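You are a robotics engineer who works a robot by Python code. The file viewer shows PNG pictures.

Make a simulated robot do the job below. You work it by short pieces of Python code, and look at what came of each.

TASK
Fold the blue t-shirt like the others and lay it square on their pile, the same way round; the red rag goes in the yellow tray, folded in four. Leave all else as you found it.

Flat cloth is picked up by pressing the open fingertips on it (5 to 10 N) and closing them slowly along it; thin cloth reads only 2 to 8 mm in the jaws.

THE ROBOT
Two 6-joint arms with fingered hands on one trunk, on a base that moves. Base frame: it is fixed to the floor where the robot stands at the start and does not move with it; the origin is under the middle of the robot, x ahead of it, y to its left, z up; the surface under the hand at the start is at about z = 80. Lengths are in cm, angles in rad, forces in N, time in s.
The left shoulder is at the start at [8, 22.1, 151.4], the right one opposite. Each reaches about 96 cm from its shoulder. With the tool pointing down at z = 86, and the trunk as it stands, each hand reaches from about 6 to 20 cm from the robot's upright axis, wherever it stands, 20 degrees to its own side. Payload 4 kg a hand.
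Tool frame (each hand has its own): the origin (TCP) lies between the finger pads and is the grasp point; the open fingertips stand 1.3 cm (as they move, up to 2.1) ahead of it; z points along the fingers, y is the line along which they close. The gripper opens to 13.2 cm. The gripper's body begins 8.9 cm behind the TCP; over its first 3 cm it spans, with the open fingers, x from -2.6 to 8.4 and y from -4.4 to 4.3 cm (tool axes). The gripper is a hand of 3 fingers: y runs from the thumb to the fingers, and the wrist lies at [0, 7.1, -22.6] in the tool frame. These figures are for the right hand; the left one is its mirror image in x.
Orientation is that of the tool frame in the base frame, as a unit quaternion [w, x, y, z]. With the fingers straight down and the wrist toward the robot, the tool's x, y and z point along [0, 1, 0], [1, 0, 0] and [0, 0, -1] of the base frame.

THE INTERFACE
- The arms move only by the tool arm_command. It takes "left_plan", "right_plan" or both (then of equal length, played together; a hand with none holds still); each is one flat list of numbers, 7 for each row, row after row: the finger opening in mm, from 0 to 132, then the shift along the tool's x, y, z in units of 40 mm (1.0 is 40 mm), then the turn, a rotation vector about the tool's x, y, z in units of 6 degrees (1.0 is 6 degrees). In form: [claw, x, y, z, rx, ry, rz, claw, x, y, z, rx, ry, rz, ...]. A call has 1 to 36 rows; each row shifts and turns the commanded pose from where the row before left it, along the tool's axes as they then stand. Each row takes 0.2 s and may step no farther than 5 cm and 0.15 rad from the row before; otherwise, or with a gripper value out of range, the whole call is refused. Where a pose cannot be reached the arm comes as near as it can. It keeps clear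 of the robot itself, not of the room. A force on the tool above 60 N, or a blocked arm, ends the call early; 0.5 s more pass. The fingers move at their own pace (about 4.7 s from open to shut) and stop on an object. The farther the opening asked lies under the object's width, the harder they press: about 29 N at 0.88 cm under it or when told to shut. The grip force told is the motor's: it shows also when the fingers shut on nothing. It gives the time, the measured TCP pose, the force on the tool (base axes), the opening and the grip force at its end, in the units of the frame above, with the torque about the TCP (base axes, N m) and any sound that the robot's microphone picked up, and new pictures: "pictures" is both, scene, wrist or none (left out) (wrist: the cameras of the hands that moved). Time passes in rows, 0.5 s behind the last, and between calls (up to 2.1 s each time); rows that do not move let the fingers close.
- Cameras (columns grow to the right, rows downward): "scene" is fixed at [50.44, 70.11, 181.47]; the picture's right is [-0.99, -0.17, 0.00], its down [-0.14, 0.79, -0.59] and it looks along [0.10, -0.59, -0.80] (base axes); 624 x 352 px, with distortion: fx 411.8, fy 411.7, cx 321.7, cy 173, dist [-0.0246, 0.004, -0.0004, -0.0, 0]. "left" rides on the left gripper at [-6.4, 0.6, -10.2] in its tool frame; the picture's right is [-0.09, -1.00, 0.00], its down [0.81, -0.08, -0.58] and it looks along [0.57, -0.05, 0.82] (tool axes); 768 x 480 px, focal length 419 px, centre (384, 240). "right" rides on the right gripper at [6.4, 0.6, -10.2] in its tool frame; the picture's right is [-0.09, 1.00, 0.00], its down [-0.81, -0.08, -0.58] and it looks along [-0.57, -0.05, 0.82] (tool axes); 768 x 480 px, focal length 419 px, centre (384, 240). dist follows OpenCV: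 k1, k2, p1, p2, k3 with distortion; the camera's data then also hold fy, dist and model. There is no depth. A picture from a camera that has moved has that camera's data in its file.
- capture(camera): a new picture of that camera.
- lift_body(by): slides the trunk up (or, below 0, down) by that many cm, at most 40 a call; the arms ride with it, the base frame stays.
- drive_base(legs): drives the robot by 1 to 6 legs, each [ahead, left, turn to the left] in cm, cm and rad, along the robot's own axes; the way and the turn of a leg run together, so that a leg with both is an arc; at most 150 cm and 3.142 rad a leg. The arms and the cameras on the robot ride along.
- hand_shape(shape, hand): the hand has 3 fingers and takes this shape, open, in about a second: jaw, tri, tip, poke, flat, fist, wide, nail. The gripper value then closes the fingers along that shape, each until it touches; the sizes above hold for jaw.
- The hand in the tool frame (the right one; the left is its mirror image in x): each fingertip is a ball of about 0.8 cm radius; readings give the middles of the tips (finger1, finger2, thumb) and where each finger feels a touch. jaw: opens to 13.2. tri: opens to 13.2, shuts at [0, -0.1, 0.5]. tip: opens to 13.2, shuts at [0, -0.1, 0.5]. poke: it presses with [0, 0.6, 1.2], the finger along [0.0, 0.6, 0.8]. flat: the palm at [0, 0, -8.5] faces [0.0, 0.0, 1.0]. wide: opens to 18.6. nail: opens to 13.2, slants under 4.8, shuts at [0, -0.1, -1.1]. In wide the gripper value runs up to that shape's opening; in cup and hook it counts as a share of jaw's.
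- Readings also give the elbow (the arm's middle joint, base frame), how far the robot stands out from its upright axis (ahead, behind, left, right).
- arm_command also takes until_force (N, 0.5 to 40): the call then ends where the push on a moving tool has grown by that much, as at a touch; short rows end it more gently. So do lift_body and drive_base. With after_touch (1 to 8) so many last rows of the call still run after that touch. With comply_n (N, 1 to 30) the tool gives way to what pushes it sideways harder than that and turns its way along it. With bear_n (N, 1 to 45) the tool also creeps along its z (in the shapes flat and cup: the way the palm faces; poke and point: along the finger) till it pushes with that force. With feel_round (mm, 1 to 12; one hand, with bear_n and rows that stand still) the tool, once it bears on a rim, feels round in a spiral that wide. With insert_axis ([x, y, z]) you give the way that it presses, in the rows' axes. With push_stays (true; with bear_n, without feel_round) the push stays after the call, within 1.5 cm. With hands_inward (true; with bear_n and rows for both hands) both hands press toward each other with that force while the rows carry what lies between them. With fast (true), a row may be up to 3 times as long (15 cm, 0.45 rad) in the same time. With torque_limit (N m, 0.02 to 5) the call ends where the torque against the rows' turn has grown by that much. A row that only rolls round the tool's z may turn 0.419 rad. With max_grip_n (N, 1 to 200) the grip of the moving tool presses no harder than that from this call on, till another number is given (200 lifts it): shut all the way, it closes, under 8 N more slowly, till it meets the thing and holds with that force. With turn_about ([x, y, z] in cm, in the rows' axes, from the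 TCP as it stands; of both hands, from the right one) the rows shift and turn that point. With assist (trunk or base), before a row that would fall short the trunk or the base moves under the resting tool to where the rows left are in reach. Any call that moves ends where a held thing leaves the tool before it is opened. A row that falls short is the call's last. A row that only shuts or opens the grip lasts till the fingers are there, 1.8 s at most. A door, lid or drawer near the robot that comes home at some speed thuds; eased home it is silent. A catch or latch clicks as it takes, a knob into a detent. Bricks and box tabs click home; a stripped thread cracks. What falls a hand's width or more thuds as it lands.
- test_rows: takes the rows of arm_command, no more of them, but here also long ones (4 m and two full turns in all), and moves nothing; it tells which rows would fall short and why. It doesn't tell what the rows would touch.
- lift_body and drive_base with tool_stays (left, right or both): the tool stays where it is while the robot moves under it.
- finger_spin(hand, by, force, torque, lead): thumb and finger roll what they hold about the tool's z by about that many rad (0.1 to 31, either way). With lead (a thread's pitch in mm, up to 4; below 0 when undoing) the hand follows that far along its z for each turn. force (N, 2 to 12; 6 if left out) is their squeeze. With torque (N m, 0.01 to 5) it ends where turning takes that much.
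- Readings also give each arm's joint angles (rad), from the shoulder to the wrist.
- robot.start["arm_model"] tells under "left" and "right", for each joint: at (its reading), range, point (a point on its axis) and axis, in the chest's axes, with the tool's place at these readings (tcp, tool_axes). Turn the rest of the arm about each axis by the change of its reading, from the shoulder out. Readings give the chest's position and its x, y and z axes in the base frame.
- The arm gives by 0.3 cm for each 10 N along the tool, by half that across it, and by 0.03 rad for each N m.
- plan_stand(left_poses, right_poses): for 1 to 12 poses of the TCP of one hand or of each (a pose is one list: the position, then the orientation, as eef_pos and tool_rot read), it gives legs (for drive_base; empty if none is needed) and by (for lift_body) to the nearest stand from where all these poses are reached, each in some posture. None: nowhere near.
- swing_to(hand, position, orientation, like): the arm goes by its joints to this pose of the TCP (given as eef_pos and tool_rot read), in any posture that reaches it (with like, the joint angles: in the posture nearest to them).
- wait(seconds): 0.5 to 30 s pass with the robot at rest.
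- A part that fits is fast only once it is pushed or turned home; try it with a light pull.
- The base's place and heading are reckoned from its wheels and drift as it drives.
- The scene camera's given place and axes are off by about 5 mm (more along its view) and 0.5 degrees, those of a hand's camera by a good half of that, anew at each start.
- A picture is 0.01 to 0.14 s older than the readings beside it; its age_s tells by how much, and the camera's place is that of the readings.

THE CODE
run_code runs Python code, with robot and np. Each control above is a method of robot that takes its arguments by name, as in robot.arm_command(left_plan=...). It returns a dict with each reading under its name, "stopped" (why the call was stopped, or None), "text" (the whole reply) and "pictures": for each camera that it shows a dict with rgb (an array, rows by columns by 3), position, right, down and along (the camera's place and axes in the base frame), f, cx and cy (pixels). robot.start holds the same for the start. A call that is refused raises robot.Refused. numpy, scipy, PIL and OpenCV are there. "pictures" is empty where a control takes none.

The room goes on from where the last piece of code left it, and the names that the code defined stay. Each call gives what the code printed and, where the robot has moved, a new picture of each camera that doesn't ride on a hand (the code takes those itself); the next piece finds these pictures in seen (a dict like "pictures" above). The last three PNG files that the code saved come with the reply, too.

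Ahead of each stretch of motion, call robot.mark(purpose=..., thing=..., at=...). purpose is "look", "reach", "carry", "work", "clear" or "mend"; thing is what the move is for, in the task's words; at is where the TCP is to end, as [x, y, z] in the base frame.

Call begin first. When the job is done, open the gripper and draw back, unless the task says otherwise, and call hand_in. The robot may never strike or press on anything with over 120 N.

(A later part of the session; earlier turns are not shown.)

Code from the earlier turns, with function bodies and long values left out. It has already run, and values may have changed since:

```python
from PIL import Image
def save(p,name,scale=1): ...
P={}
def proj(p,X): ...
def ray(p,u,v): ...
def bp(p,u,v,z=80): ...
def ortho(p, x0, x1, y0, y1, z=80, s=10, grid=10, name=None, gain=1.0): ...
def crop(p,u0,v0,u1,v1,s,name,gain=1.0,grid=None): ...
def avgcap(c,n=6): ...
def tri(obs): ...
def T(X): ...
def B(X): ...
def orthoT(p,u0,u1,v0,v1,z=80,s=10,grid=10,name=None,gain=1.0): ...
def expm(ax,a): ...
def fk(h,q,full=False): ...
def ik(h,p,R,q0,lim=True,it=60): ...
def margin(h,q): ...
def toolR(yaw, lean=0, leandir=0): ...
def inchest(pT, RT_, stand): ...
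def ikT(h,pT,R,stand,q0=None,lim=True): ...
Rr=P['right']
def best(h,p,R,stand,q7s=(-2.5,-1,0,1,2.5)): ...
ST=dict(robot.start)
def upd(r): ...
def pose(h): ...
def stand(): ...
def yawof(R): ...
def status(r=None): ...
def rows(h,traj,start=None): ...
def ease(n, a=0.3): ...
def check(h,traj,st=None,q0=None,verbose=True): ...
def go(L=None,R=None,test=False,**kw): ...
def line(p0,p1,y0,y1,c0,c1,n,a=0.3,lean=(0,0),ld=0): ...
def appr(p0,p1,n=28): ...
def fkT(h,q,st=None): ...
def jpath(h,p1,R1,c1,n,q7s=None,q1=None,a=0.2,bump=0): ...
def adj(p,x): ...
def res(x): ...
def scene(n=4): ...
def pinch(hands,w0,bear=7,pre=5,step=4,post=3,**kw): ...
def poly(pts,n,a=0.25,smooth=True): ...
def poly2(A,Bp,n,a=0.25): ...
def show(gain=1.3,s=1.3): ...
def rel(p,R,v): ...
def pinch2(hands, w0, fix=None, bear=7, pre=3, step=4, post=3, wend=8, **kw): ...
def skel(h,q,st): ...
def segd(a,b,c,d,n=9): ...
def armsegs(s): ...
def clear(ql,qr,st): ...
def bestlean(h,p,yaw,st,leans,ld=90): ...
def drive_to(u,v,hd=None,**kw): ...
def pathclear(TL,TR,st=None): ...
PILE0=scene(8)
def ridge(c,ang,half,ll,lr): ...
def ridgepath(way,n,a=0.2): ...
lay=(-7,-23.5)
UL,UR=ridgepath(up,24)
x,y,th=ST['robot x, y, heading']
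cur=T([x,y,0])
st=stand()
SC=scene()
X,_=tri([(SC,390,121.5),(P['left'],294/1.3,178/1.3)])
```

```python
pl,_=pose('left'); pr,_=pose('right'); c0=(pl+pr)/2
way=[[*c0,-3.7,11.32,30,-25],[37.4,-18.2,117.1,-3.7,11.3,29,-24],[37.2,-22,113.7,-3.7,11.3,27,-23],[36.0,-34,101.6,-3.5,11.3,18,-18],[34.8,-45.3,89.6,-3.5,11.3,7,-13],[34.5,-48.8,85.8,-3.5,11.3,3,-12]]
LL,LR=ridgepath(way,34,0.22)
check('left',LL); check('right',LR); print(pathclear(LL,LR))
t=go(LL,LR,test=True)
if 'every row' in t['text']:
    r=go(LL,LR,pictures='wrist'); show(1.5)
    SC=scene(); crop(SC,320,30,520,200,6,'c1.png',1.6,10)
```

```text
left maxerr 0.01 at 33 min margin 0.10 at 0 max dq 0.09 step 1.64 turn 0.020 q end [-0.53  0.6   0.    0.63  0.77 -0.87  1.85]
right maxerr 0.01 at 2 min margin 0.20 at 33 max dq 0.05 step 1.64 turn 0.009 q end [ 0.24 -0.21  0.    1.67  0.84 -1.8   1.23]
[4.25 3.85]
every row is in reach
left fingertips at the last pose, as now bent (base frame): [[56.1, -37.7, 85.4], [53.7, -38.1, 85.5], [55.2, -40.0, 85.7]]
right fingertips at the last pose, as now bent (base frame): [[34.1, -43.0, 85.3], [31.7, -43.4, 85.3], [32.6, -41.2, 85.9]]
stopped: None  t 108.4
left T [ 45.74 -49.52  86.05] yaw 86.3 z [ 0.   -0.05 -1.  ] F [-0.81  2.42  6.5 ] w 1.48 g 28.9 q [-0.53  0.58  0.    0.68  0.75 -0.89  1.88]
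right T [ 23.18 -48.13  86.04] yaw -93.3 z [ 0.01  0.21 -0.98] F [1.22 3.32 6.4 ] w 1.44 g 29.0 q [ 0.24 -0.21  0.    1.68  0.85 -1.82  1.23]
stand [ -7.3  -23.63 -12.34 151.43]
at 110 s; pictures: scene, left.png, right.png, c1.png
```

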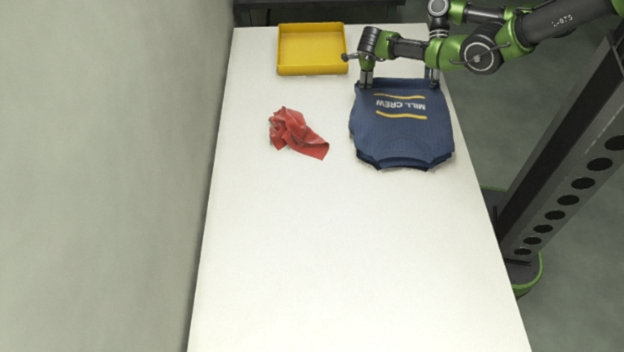

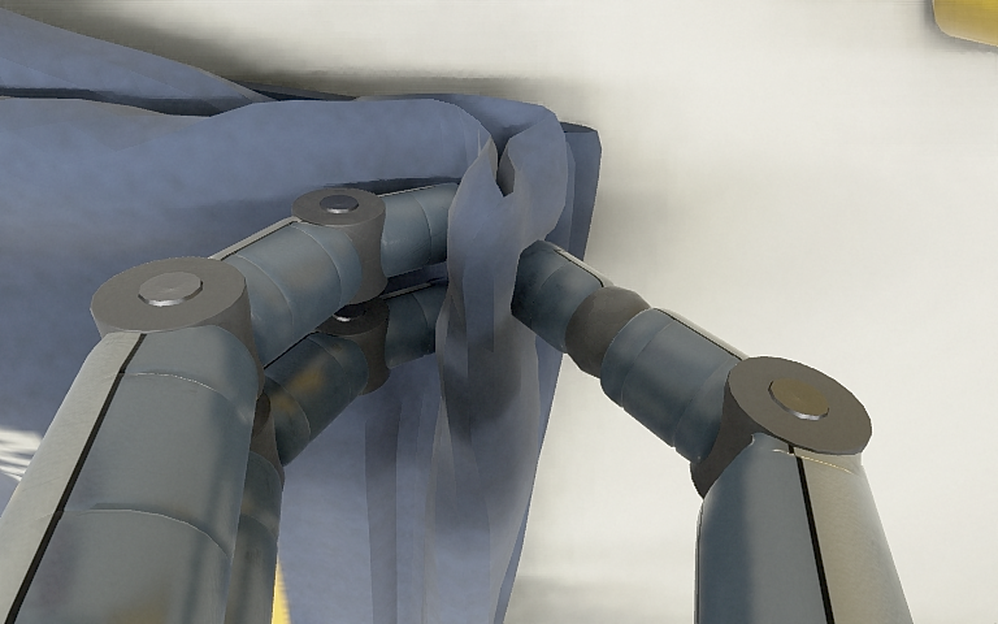

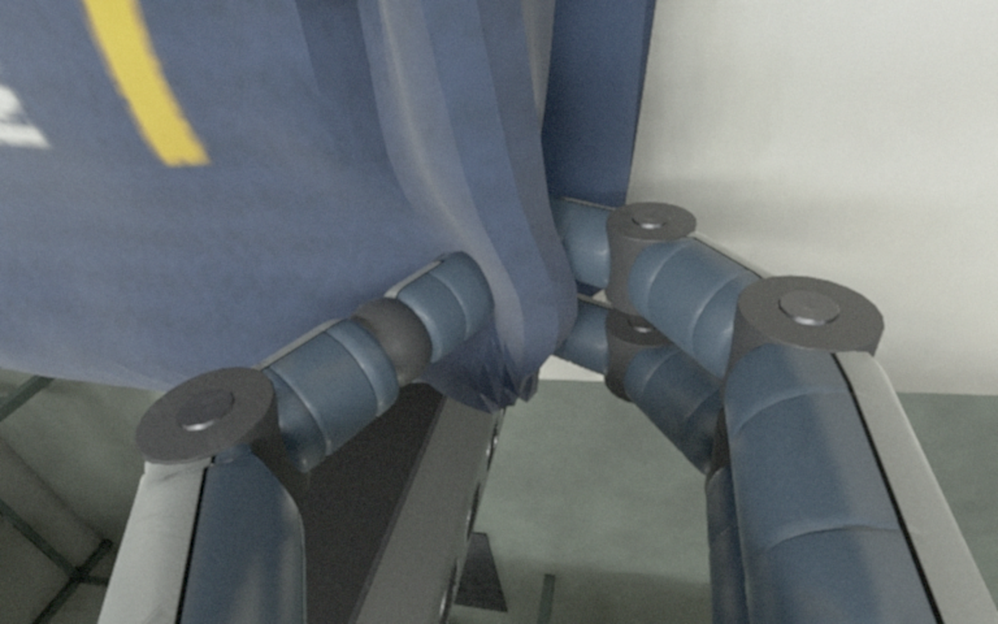

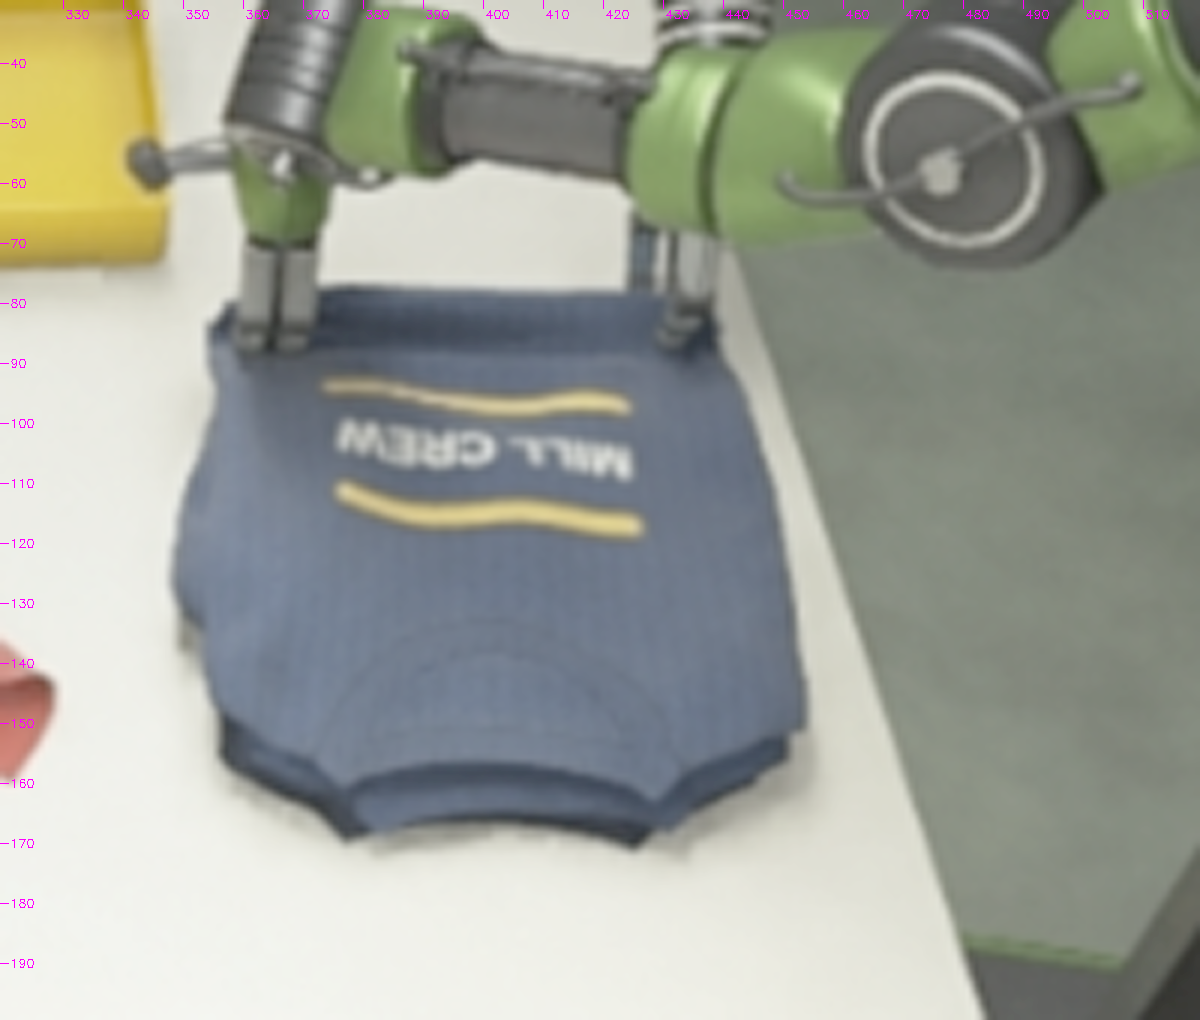

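```python
Lp=avgcap('left',3); Rp=avgcap('right',3); SC=scene(8)
X,e=tri([(PILE0,357.5,85.5),(Lp,599/1.3,131/1.3)]); print('pile corner',T(X),e)
for z in [83,84,85,86,87]:
    print(z,'peaks',T(bp(SC,376,162,z))[:2],T(bp(SC,429,163,z))[:2],'corners',T(bp(SC,356,149,z))[:2],T(bp(SC,453.5,150.5,z))[:2],'bulge',T(bp(SC,348,125,z))[:2],T(bp(SC,352,134,z))[:2],'bar',T(bp(SC,375,111,z))[:2],T(bp(SC,426.5,117,z))[:2],T(bp(SC,424,97,z))[:2])
X,e=tri([(SC,424,97.3),(Rp,187/1.3,165/1.3)]); print('bar near end',T(X),e)
for z in [82,83,84]: print(z,[T(bp(Lp,u/1.3,v/1.3,z))[:2] for u,v in [(0,10),(130,42),(270,95),(0,92),(450,95),(545,105),(599,131)]])
crop(Lp,0,0,480,240,3,'c1.png',1.8,20)
crop(SC,335,70,400,175,10,'c2.png',2.2,10)
a=orthoT(PILE0,10,60,-60,-8,z=83,s=14,grid=5,gain=1.6); b=orthoT(SC,10,60,-60,-8,z=85.5,s=14,grid=5,gain=1.6)
Image.fromarray(np.hstack([a,b])).save('o1.png')
```

```text
pile corner [ 47.9  -52.17  82.39] [np.float64(0.16596089193821043), np.float64(0.16596089193820407)]
83 peaks [ 45.27 -17.65] [ 29.37 -16.6 ] corners [ 50.85 -22.96] [ 20.9  -21.09] bulge [ 52.57 -33.06] [ 51.59 -29.15] bar [ 43.14 -38.95] [ 26.56 -35.51] [ 25.65 -44.87]
84 peaks [ 45.45 -16.89] [ 29.72 -15.85] corners [ 50.98 -22.14] [ 21.33 -20.3 ] bulge [ 52.68 -32.14] [ 51.71 -28.27] bar [ 43.35 -37.97] [ 26.94 -34.57] [ 26.03 -43.83]
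85 peaks [ 45.64 -16.13] [ 30.07 -15.1 ] corners [ 51.11 -21.32] [ 21.77 -19.5 ] bulge [ 52.8  -31.22] [ 51.84 -27.39] bar [ 43.56 -36.99] [ 27.31 -33.62] [ 26.42 -42.79]
86 peaks [ 45.83 -15.37] [ 30.42 -14.35] corners [ 51.25 -20.51] [ 22.2 -18.7] bulge [ 52.91 -30.3 ] [ 51.96 -26.51] bar [ 43.77 -36.01] [ 27.69 -32.68] [ 26.81 -41.76]
87 peaks [ 46.02 -14.6 ] [ 30.77 -13.6 ] corners [ 51.38 -19.69] [ 22.64 -17.91] bulge [ 53.02 -29.38] [ 52.08 -25.63] bar [ 43.98 -35.04] [ 28.07 -31.74] [ 27.2  -40.72]
bar near end [ 26.61 -41.67  86.01] [np.float64(0.2145029941811846), np.float64(0.21450299418118907)]
82 [array([ 50.41, -38.54]), array([ 49.82, -41.09]), array([ 48.71, -44.  ]), array([ 48.67, -37.72]), array([ 48.79, -48.37]), array([ 48.59, -50.76]), array([ 47.96, -52.23])]
83 [array([ 50.53, -39.26]), array([ 49.99, -41.63]), array([ 48.96, -44.33]), array([ 48.92, -38.5 ]), array([ 49.03, -48.4 ]), array([ 48.84, -50.62]), array([ 48.26, -51.98])]
84 [array([ 50.66, -39.98]), array([ 50.16, -42.18]), array([ 49.2 , -44.67]), array([ 49.17, -39.28]), array([ 49.27, -48.43]), array([ 49.1 , -50.48]), array([ 48.55, -51.74])]
at 112 s; pictures: c1.png, c2.png, o1.png
```

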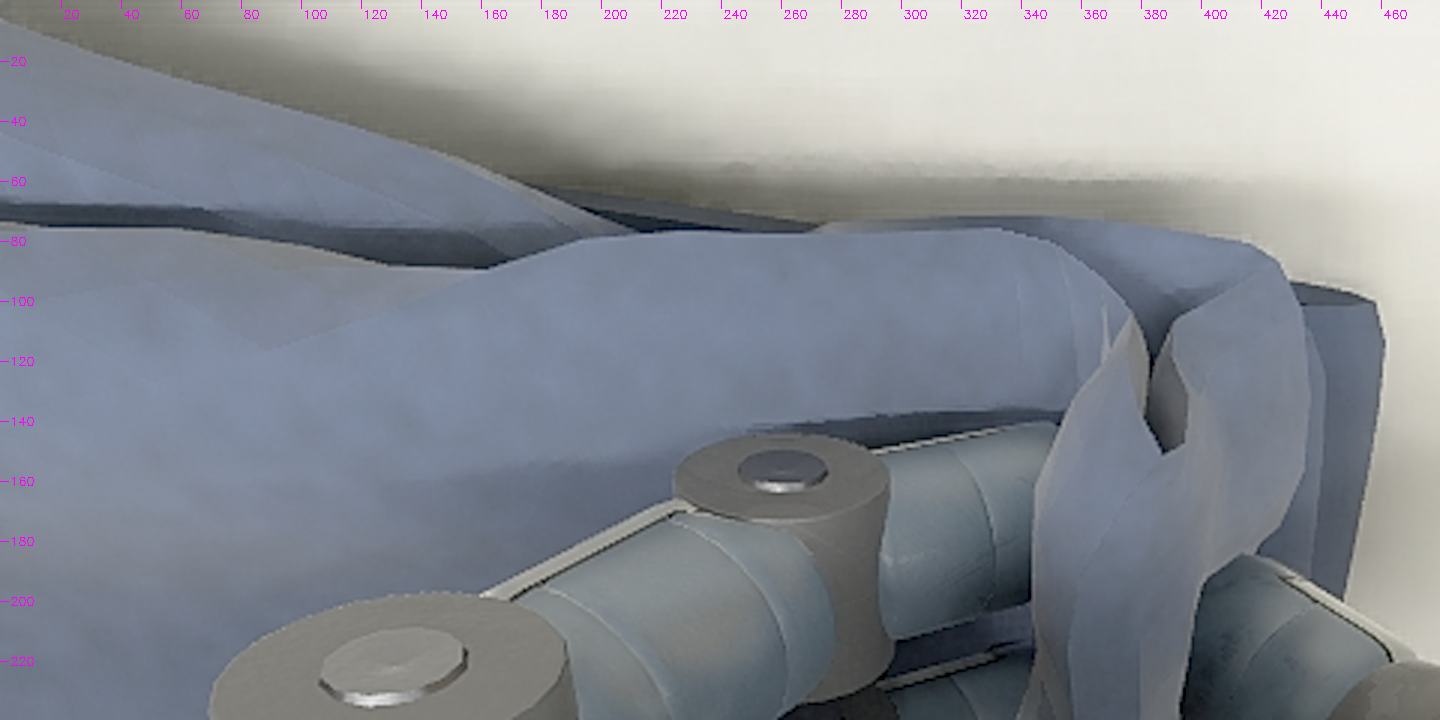

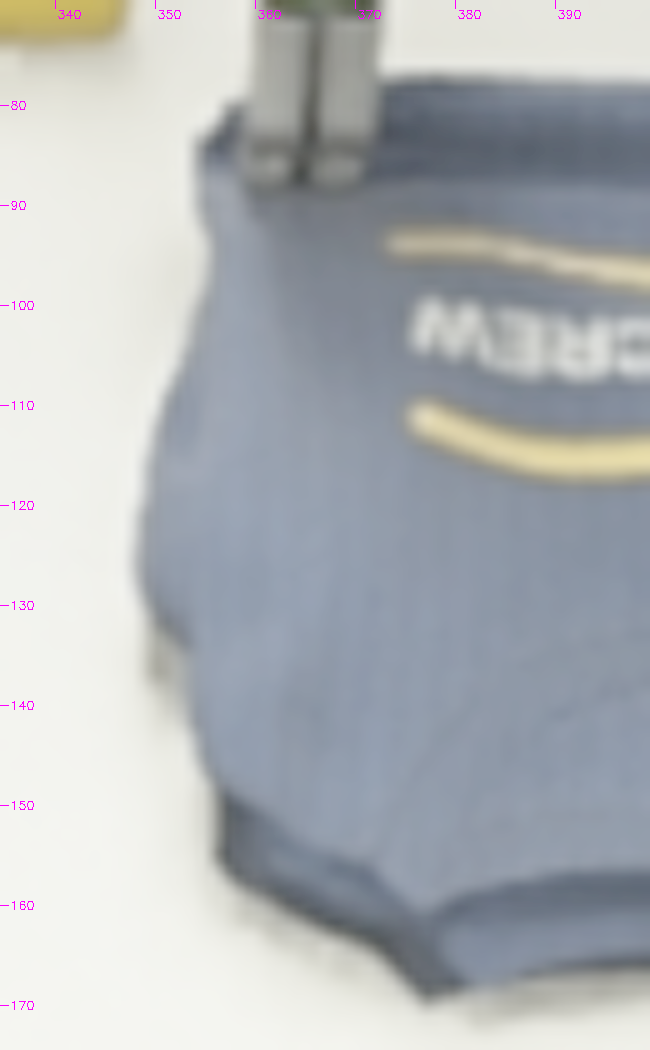

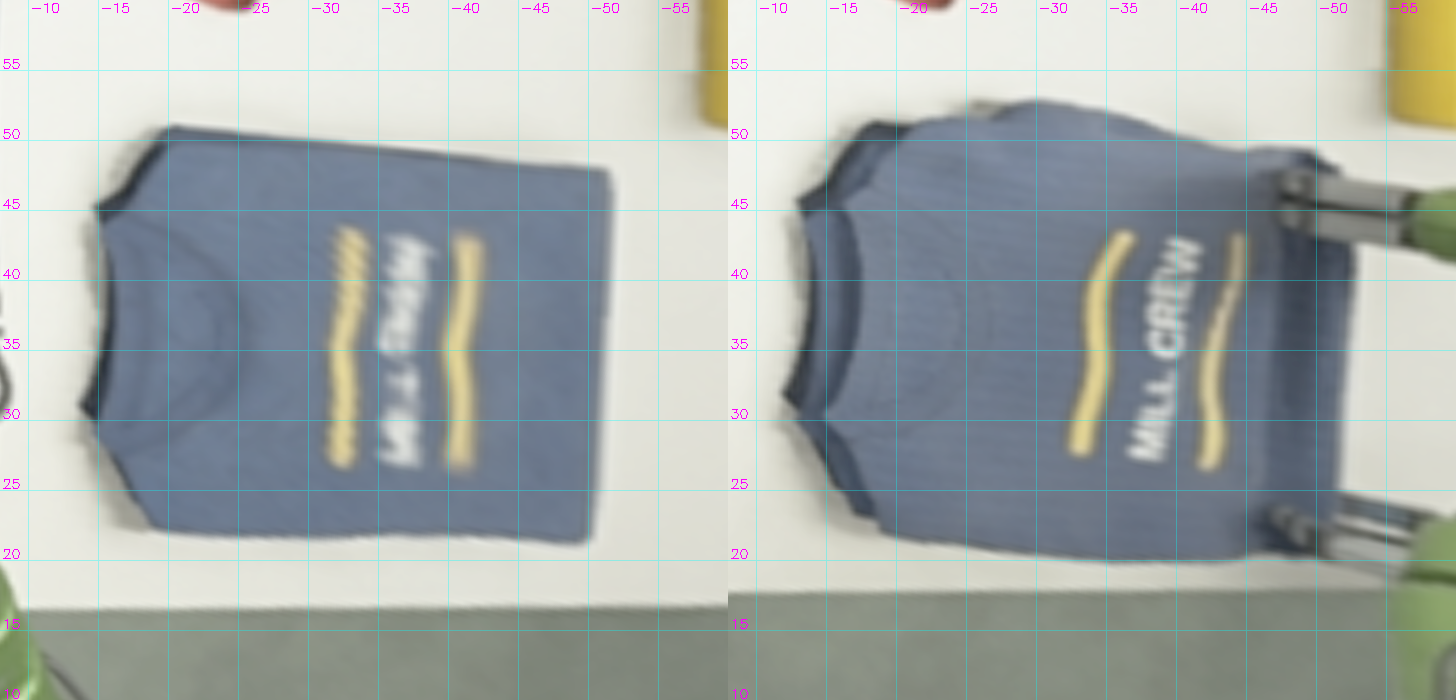

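```python
for nm,a,b in [('top peak',(381,168),(199.5,230.5)),('low peak',(377,169.7),(239.5,219.5)),('low peak2',(425.5,171),(32,261)),('bar1 far',(375.5,124),(316,416)),('bar2 far',(374,105.5),(349,469)),('rag',(321.5,160),(528,211.3))]:
    X,e=tri([(PILE0,*a),(Rr,*b)]); print(nm,T(X),np.round(e,2))
crop(PILE0,345,75,465,185,8,'c1.png',2.0,10)
crop(SC,345,75,465,185,8,'c2.png',2.0,10)
d=np.abs(SC['rgb'].astype(int)-PILE0['rgb'].astype(int)).sum(2)
crop(Rp,300,0,620,360,3,'c3.png',1.8,20)
```

```text
top peak [ 44.05 -15.3   82.99] [0.04 0.04]
low peak [ 44.83 -16.68  80.25] [0.09 0.09]
low peak2 [ 30.03 -15.7   80.  ] [0.12 0.12]
bar1 far [ 43.69 -32.75  83.35] [0.05 0.05]
bar2 far [ 43.21 -41.35  83.16] [0.01 0.01]
rag [ 61.6  -20.9   80.66] [0.02 0.02]
at 112 s; pictures: c1.png, c2.png, c3.png
```

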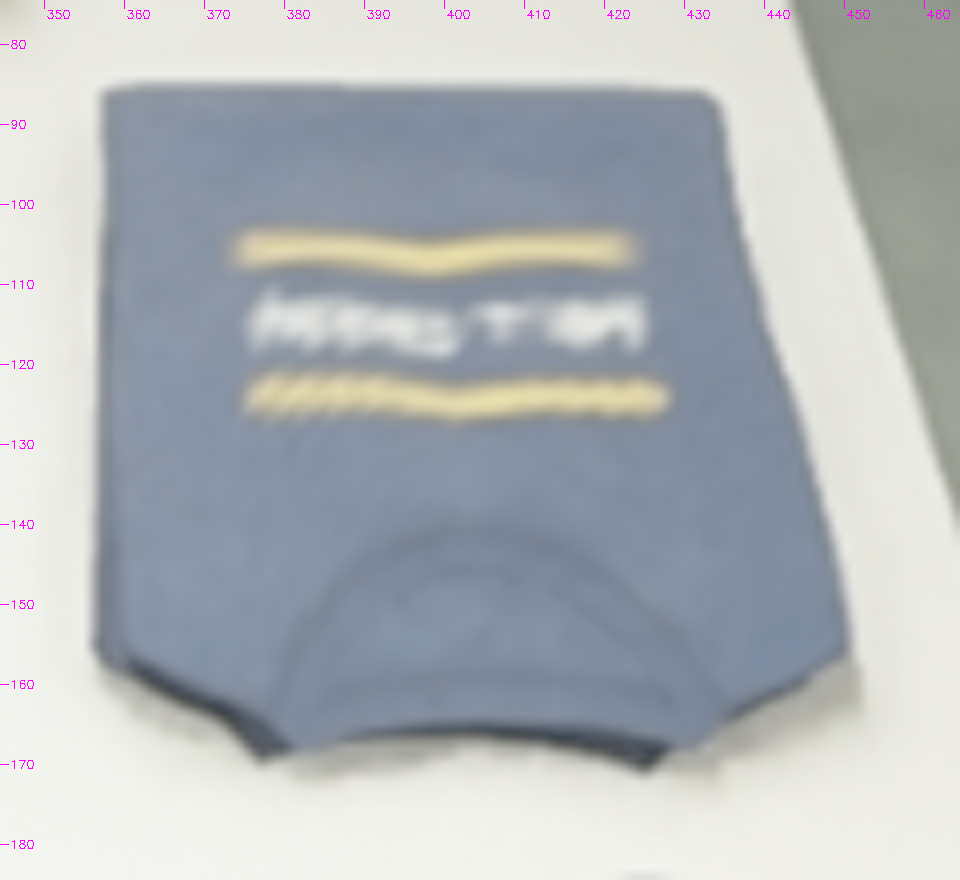

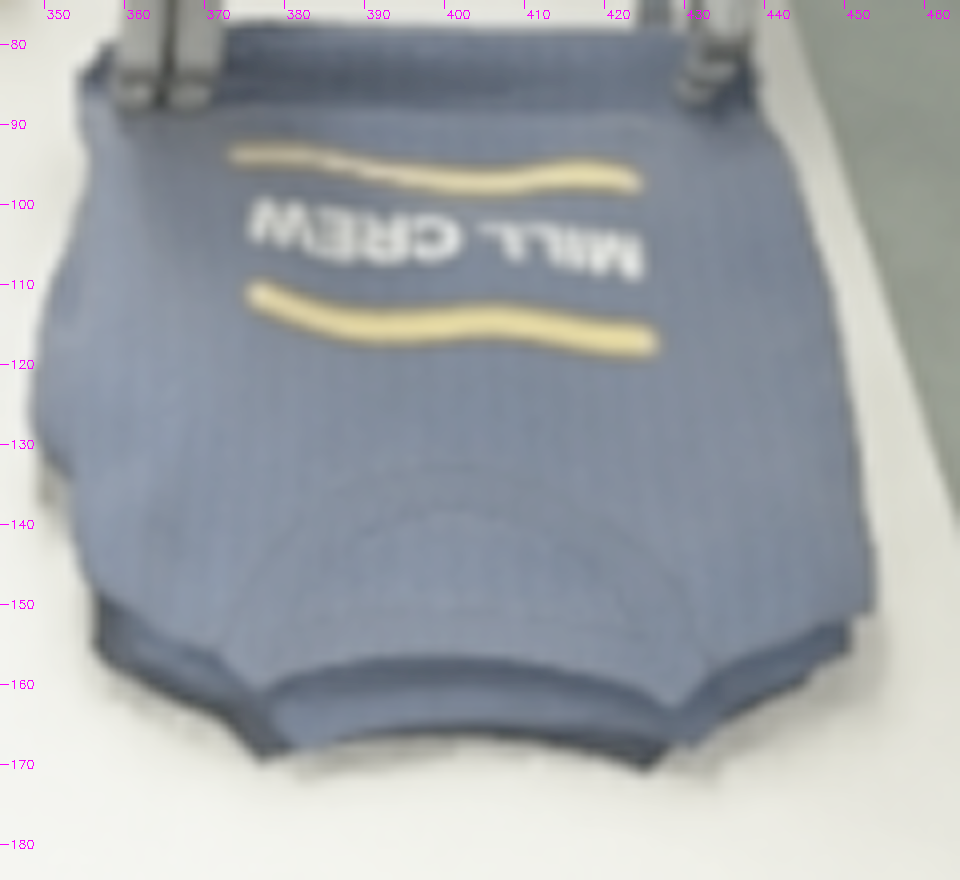

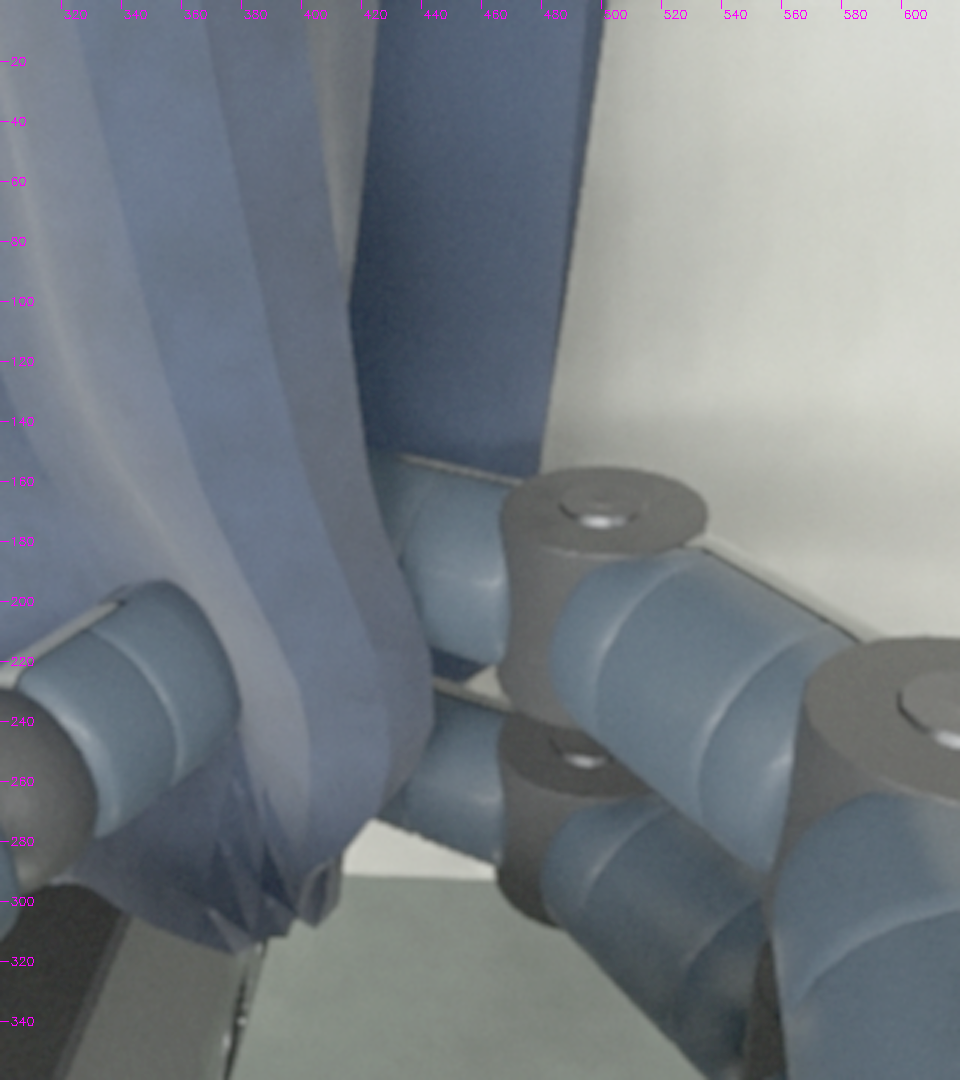

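```python
pl,Rl=pose('left'); pr,Rr_=pose('right')
def rel2(p,R):
    out=[]
    for c,dv,dz in [(0,0,0.4),(14,0,0.6),(20,-0.3,0.7),(26,-0.6,0.8),(32,-0.9,1.0),(38,-1.2,1.3),(44,-1.5,2.0)]:
        out.append((p+np.array([0,dv,dz]),R,c))
    return out
TL=rel2(pl,Rl); TR=rel2(pr,Rr_)
A,Bq=poly2([[*TL[-1][0],3,44],[45.8,-51,91,5,48],[47,-48,96,8,50],[50,-42,99,10,50]],[[*TR[-1][0],-12,44],[23.3,-49.8,91,-14,48],[24,-50,96,-20,50],[26,-51,100,-28,50]],12,0.3)
TL+=[(p[:3],toolR(86.4,p[3],86.4),p[4]) for p in A]; TR+=[(p[:3],toolR(-93.4,p[3],86.6),p[4]) for p in Bq]
check('left',TL); check('right',TR); print(pathclear(TL,TR))
t=go(TL,TR,test=True)
if 'every row' in t['text']:
    robot.mark(purpose='clear',thing='blue t-shirt',at=[float(x) for x in B([50,-42,99])])
    r=go(TL,TR,pictures='wrist'); show(1.6)
    SC=scene(); crop(SC,320,30,520,200,6,'c1.png',1.8,10)
```

```text
left maxerr 0.01 at 6 min margin 0.63 at 4 max dq 0.09 step 1.86 turn 0.017 q end [-0.33  0.41  0.    1.3   0.78 -1.31  2.  ]
right maxerr 4.82 at 18 min margin 0.00 at 11 max dq 0.05 step 1.59 turn 0.033 q end [ 0.41 -0.06  0.    1.82  1.23 -2.01  1.55]
[8.98 3.95]
right hand would fall short: row 12, 13, 14, 15, 16, 17, 18 (row 12: joint 5 at its end (1 is at the shoulder); short by 0.7 cm and 0.017 rad; the last pose is in reach with the trunk moved by -45.0 cm; with assist the robot looks for a place from which the rows are in reach)
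left fingertips at the last pose, as now bent (base frame): [[58.7, -29.4, 98.2], [56.3, -29.9, 98.2], [57.8, -31.7, 98.8]]
right fingertips at the last pose, as now bent (base frame): [[37.4, -45.0, 98.9], [35.0, -45.4, 99.0], [35.9, -43.5, 100.2]]
at 114 s; pictures: scene
```

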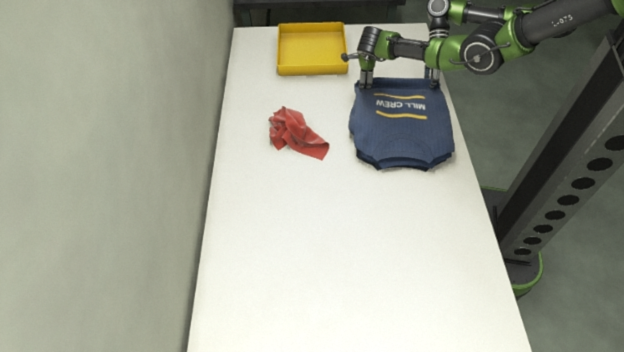

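```python
TL=rel2(pl,Rl); TR=rel2(pr,Rr_)
A,Bq=poly2([[*TL[-1][0],3,44,86.4],[45.8,-51,91,4,48,86.4],[49,-46,95.5,4,50,86.4],[57,-32,95,0,50,86.4]],[[*TR[-1][0],-12,44,-93.4],[23.3,-49.7,91,-13,48,-99],[24.5,-49,95,-13,50,-115],[30,-46,99,-10,50,-140]],16,0.3)
TL+=[(p[:3],toolR(p[5],p[3],86.4),p[4]) for p in A]; TR+=[(p[:3],toolR(p[5],p[3],86.6),p[4]) for p in Bq]
check('left',TL); check('right',TR); print(pathclear(TL,TR))
t=go(TL,TR,test=True)
if 'every row' in t['text']:
    robot.mark(purpose='clear',thing='blue t-shirt',at=[float(x) for x in B([57,-32,95])])
    r=go(TL,TR,pictures='wrist'); show(1.6)
    SC=scene(); crop(SC,320,30,520,200,6,'c1.png',1.8,10)
```

```text
left maxerr 0.01 at 6 min margin 0.63 at 4 max dq 0.08 step 2.47 turn 0.012 q end [-0.17  0.52  0.    1.06  0.67 -1.38  1.83]
right maxerr 0.00 at 7 min margin 0.12 at 8 max dq 0.10 step 1.42 turn 0.083 q end [ 0.04 -0.22  0.    2.08  0.71 -1.44  2.3 ]
[8.98 3.19]
every row is in reach
left fingertips at the last pose, as now bent (base frame): [[63.4, -18.1, 94.4], [61.0, -18.5, 94.4], [62.5, -20.4, 94.6]]
right fingertips at the last pose, as now bent (base frame): [[39.2, -40.2, 98.1], [37.3, -38.8, 98.5], [39.6, -37.9, 98.8]]
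stopped: None  t 122.1
left T [ 56.96 -31.9   94.7 ] yaw 86.4 z [-0.01  0.   -1.  ] F [-0.53 -0.09 -0.1 ] w 4.85 g 0.1 q [-0.17  0.51  0.    1.08  0.67 -1.38  1.84]
right T [ 30.08 -46.02  98.77] yaw -140.4 z [ 0.01  0.17 -0.99] F [0.5  0.41 0.2 ] w 4.92 g 0.0 q [ 0.04 -0.23  0.    2.09  0.71 -1.43  2.29]
stand [ -7.14 -23.76 -12.34 151.41]
at 122 s; pictures: scene, left.png, right.png, c1.png
```

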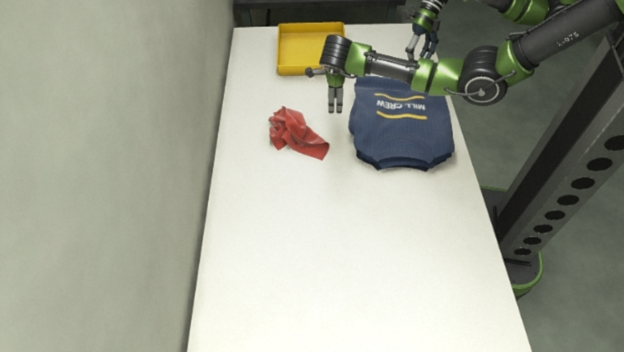

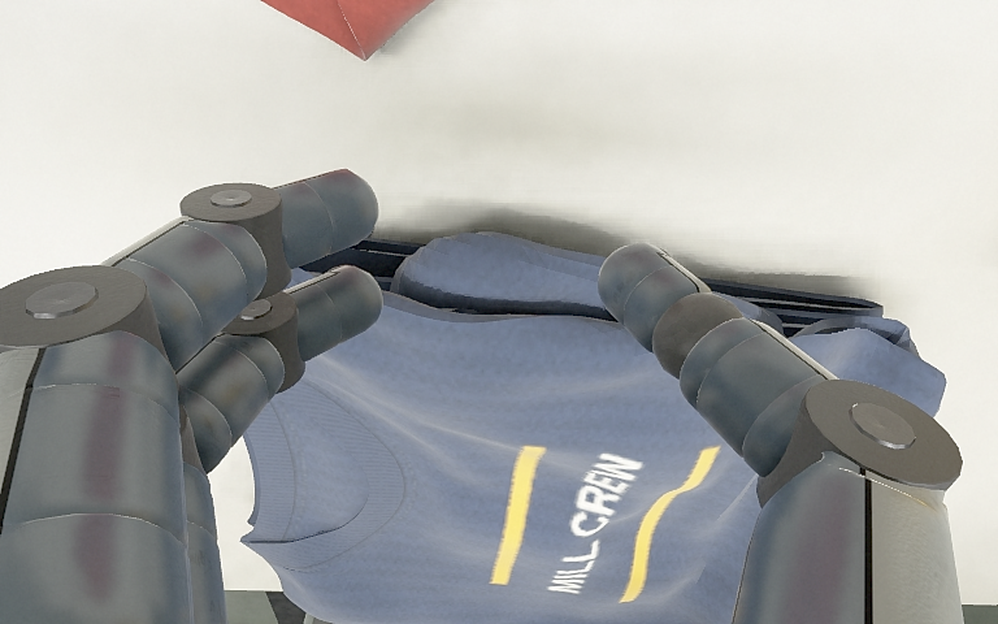

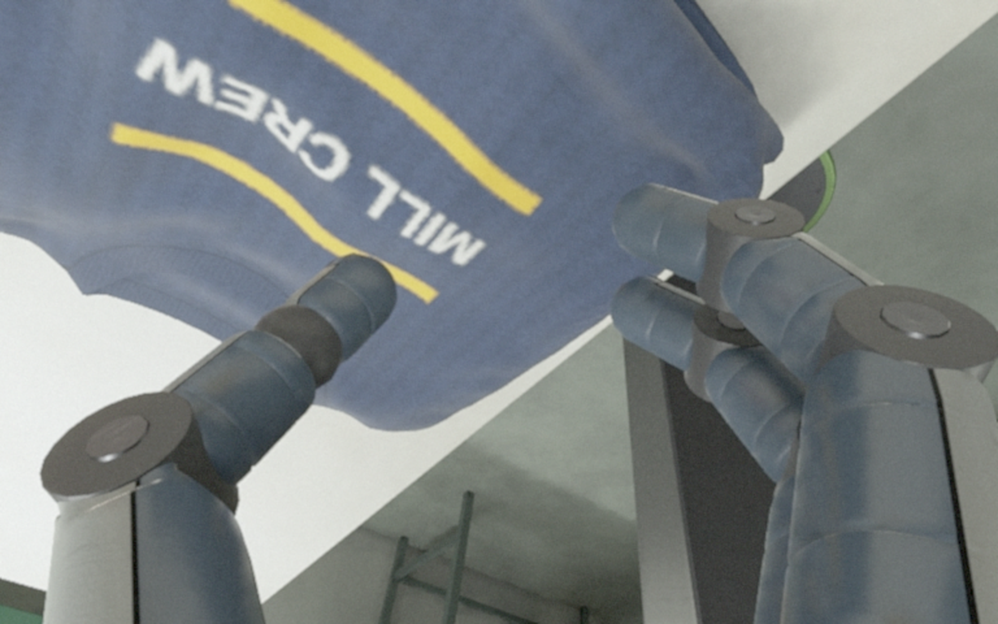

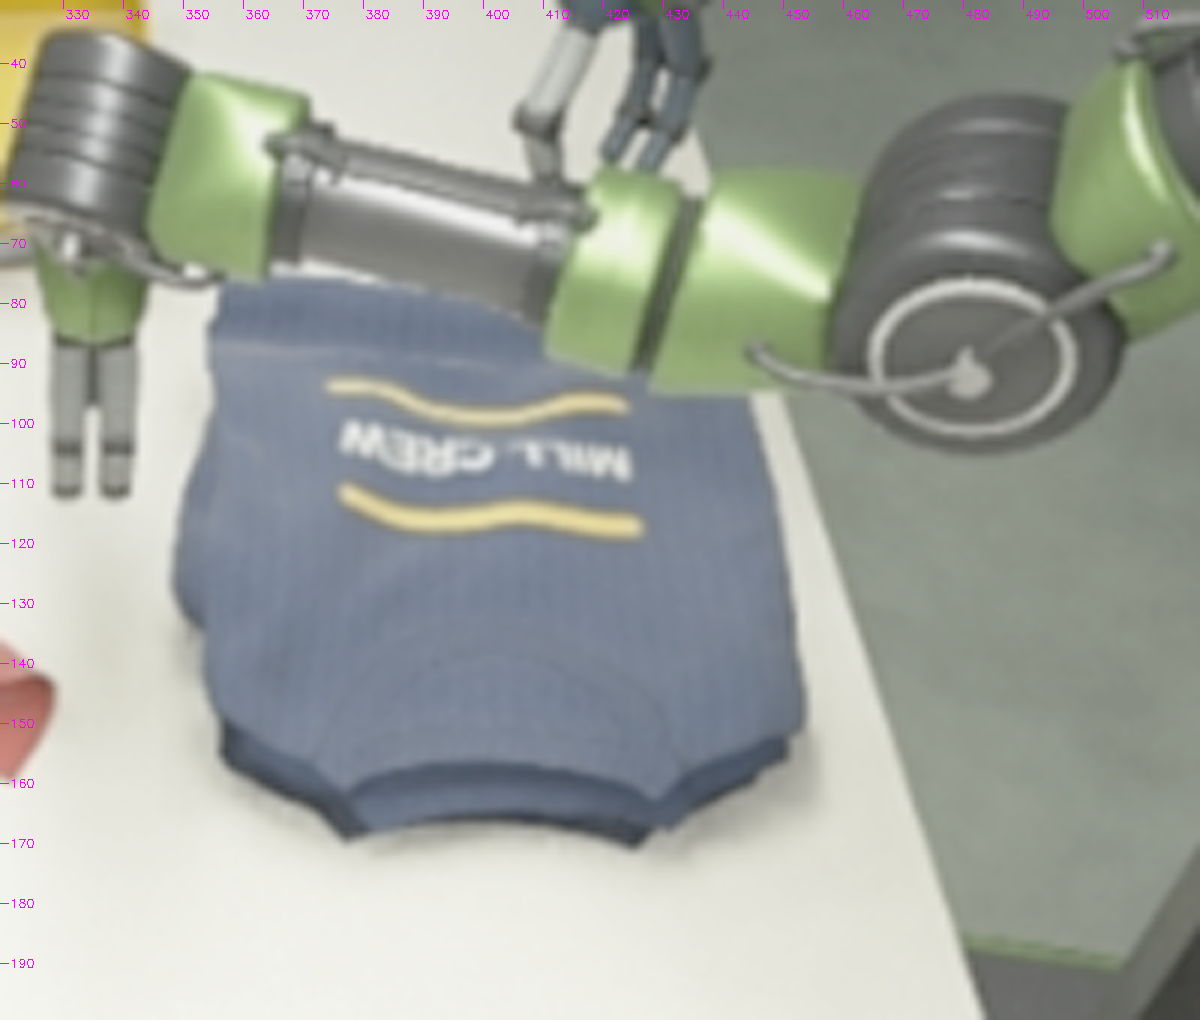

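```python
Lp=avgcap('left',4); Rp=avgcap('right',4); SC=scene(8)
crop(Lp,200,140,500,300,5,'c1.png',2.2,20)
crop(Lp,480,160,760,340,5,'c2.png',2.2,20)
a=orthoT(Lp,12,60,-60,-8,z=85,s=14,grid=5,gain=1.6); b=orthoT(Rp,12,60,-60,-8,z=85,s=14,grid=5,gain=1.6)
Image.fromarray(np.hstack([a,b])).save('o1.png')
for nm,a,b,c in [('bar1 far',(376,111),(535/1.3,447/1.3),None),('bar1 near',(426.5,117),(498/1.3,584/1.3),(535/1.3,205/1.3)),('bar2 far',(374,94),(712/1.3,448/1.3),(113/1.3,133/1.3)),('bar2 near',(424,97),(627/1.3,602/1.3),(435/1.3,297/1.3)),('peak near',(429,163),(240/1.3,540/1.3),None)]:
    X,e=tri([(SC,*a),(Lp,*b)]); print(nm,T(X),np.round(e,2))
```

```text
bar1 far [ 43.94 -33.87  88.09] [0.07 0.07]
bar1 near [ 27.71 -32.66  85.9 ] [0.09 0.09]
bar2 far [ 43.52 -42.31  87.47] [0. 0.]
bar2 near [ 27.01 -41.22  86.5 ] [0.01 0.01]
peak near [ 29.88 -15.53  84.39] [0.02 0.02]
at 122 s; pictures: c1.png, c2.png, o1.png
```

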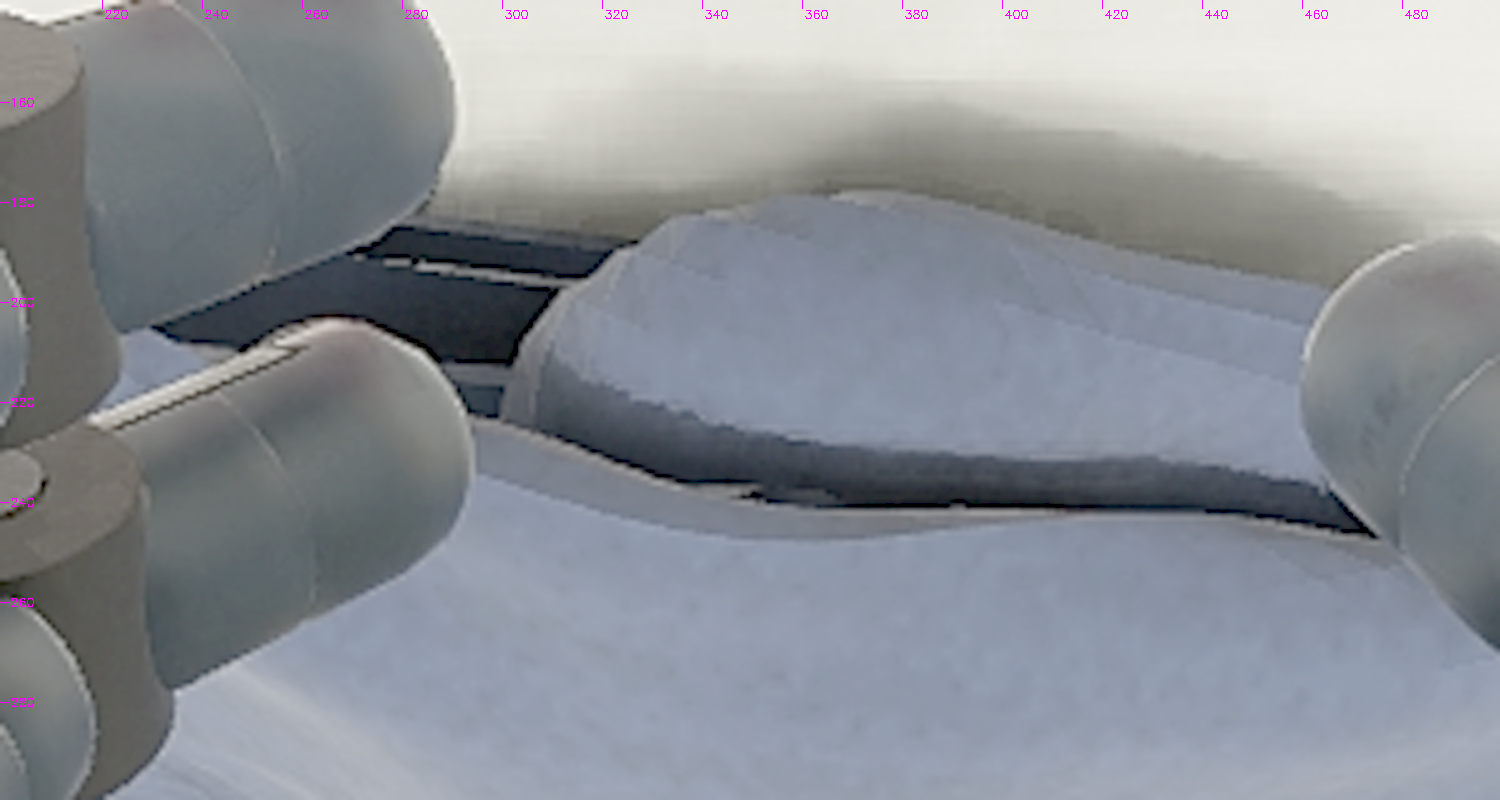

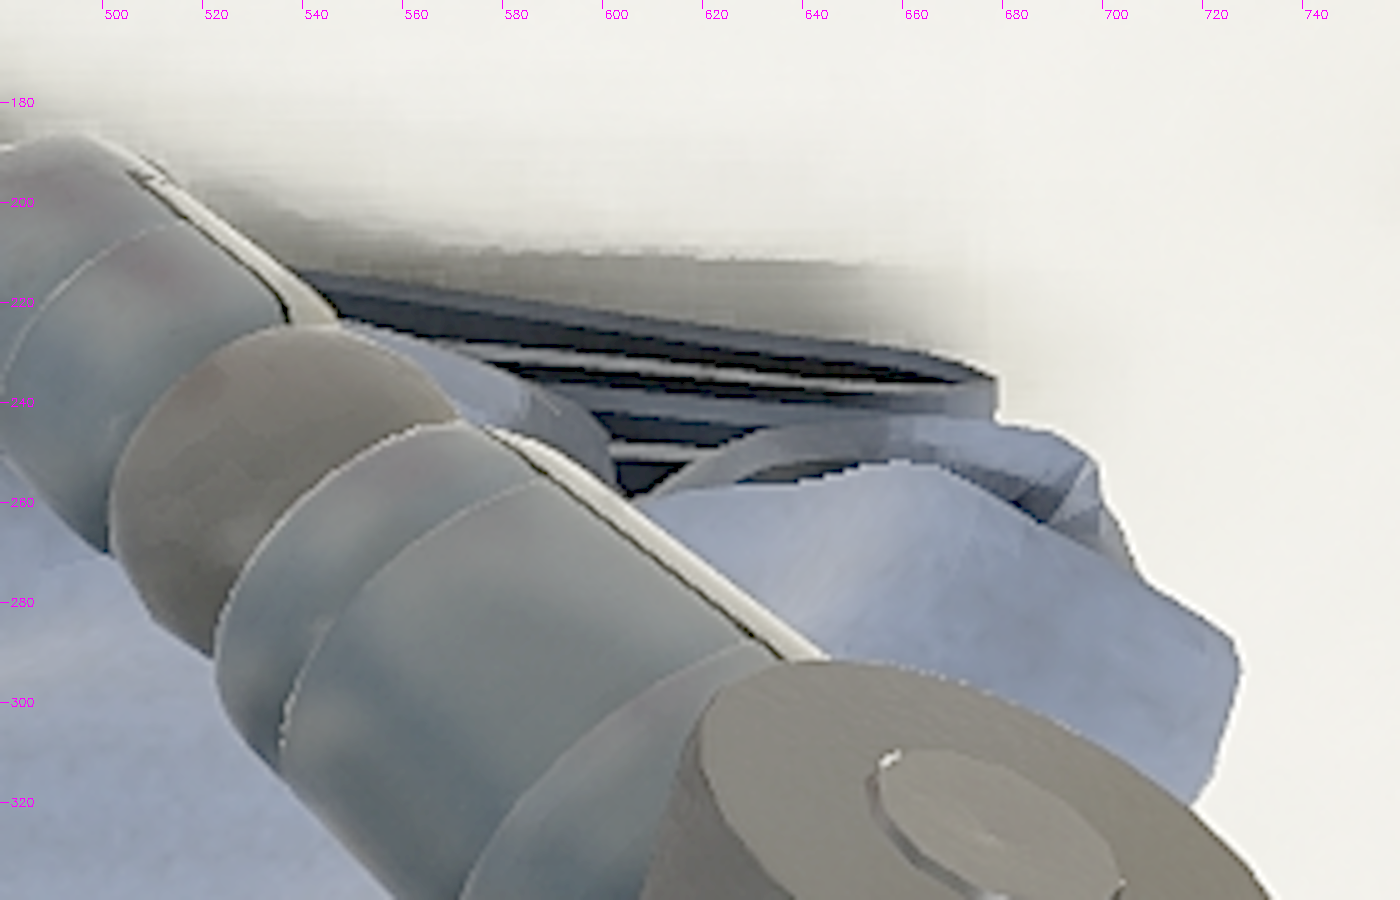

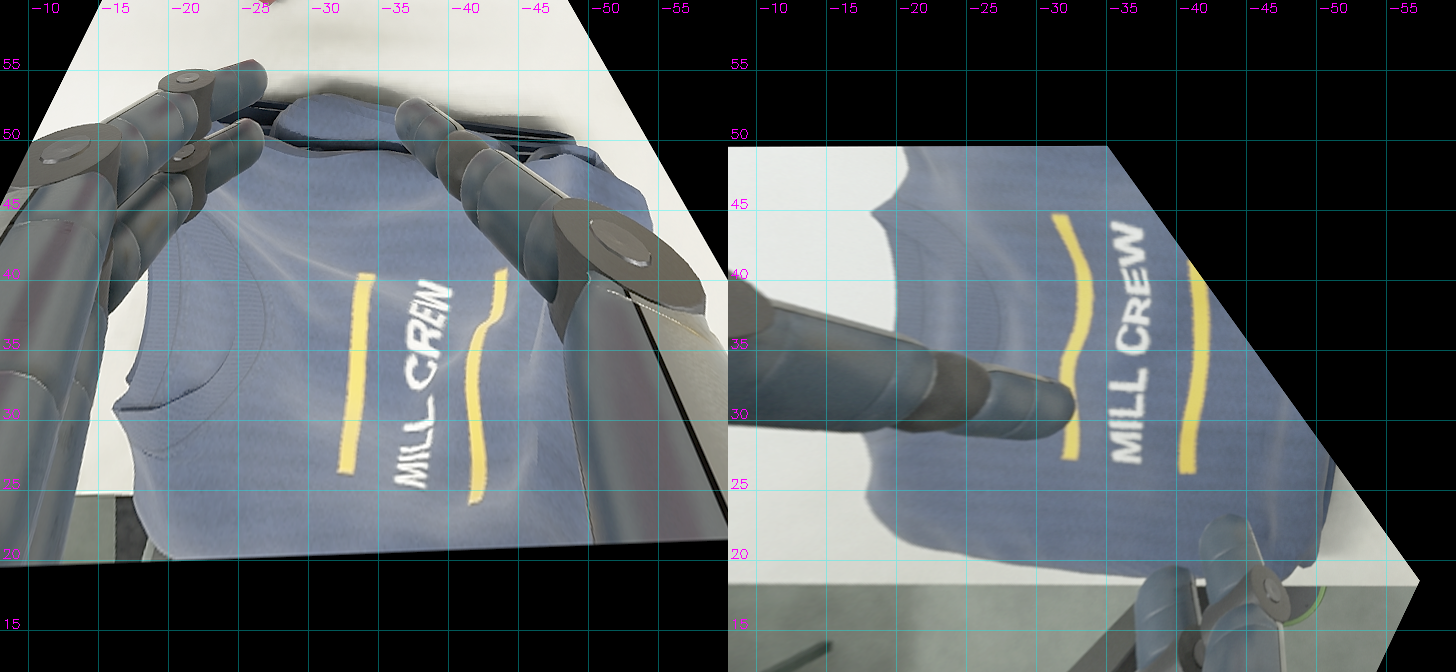

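```python
pl,Rl=pose('left')
robot.mark(purpose='mend',thing='blue t-shirt, tuck in the bulge on the far side',at=[float(x) for x in B([51.5,-34.5,84.2])])
TL=line(pl,[56.2,-34.6,84.3],86.4,79,50,66,10)
check('left',TL)
t=go(TL,None,test=True)
if 'every row' in t['text']:
    r=go(TL,None,pictures='wrist')
    Lp=avgcap('left',3); crop(Lp,0,100,768,480,2,'c1.png',2.0,40)
    p,R=pose('left'); print([p+R@np.array(t) for t in ST['left_fingertips']])
```

```text
left maxerr 0.43 at 9 min margin 0.10 at 9 max dq 0.22 step 1.37 turn 0.016 q end [-0.21  0.84  0.    0.13  0.85 -0.98  1.31]
every row is in reach
left fingertips at the last pose, as now bent (base frame): [[63.4, -18.8, 83.8], [61.0, -19.0, 83.7], [62.3, -25.5, 83.9]]
stopped: None  t 124.8
left T [ 56.32 -34.6   84.41] yaw 79.5 z [ 0. -0. -1.] F [-0.28 -0.35  0.4 ] w 6.47 g 0.0 q [-0.22  0.82  0.    0.19  0.84 -0.99  1.35]
right T [ 30.02 -46.    98.78] yaw -140.4 z [ 0.01  0.17 -0.99] F [ 0.24  0.15 -0.1 ] w 4.92 g 0.1 q [ 0.04 -0.23  0.    2.1   0.71 -1.43  2.29]
stand [ -7.15 -23.77 -12.34 151.35]
[array([ 58.25, -30.84,  83.89]), array([ 55.84, -30.48,  83.9 ]), array([ 55.54, -38.67,  83.94])]
at 125 s; pictures: scene, c1.png
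```

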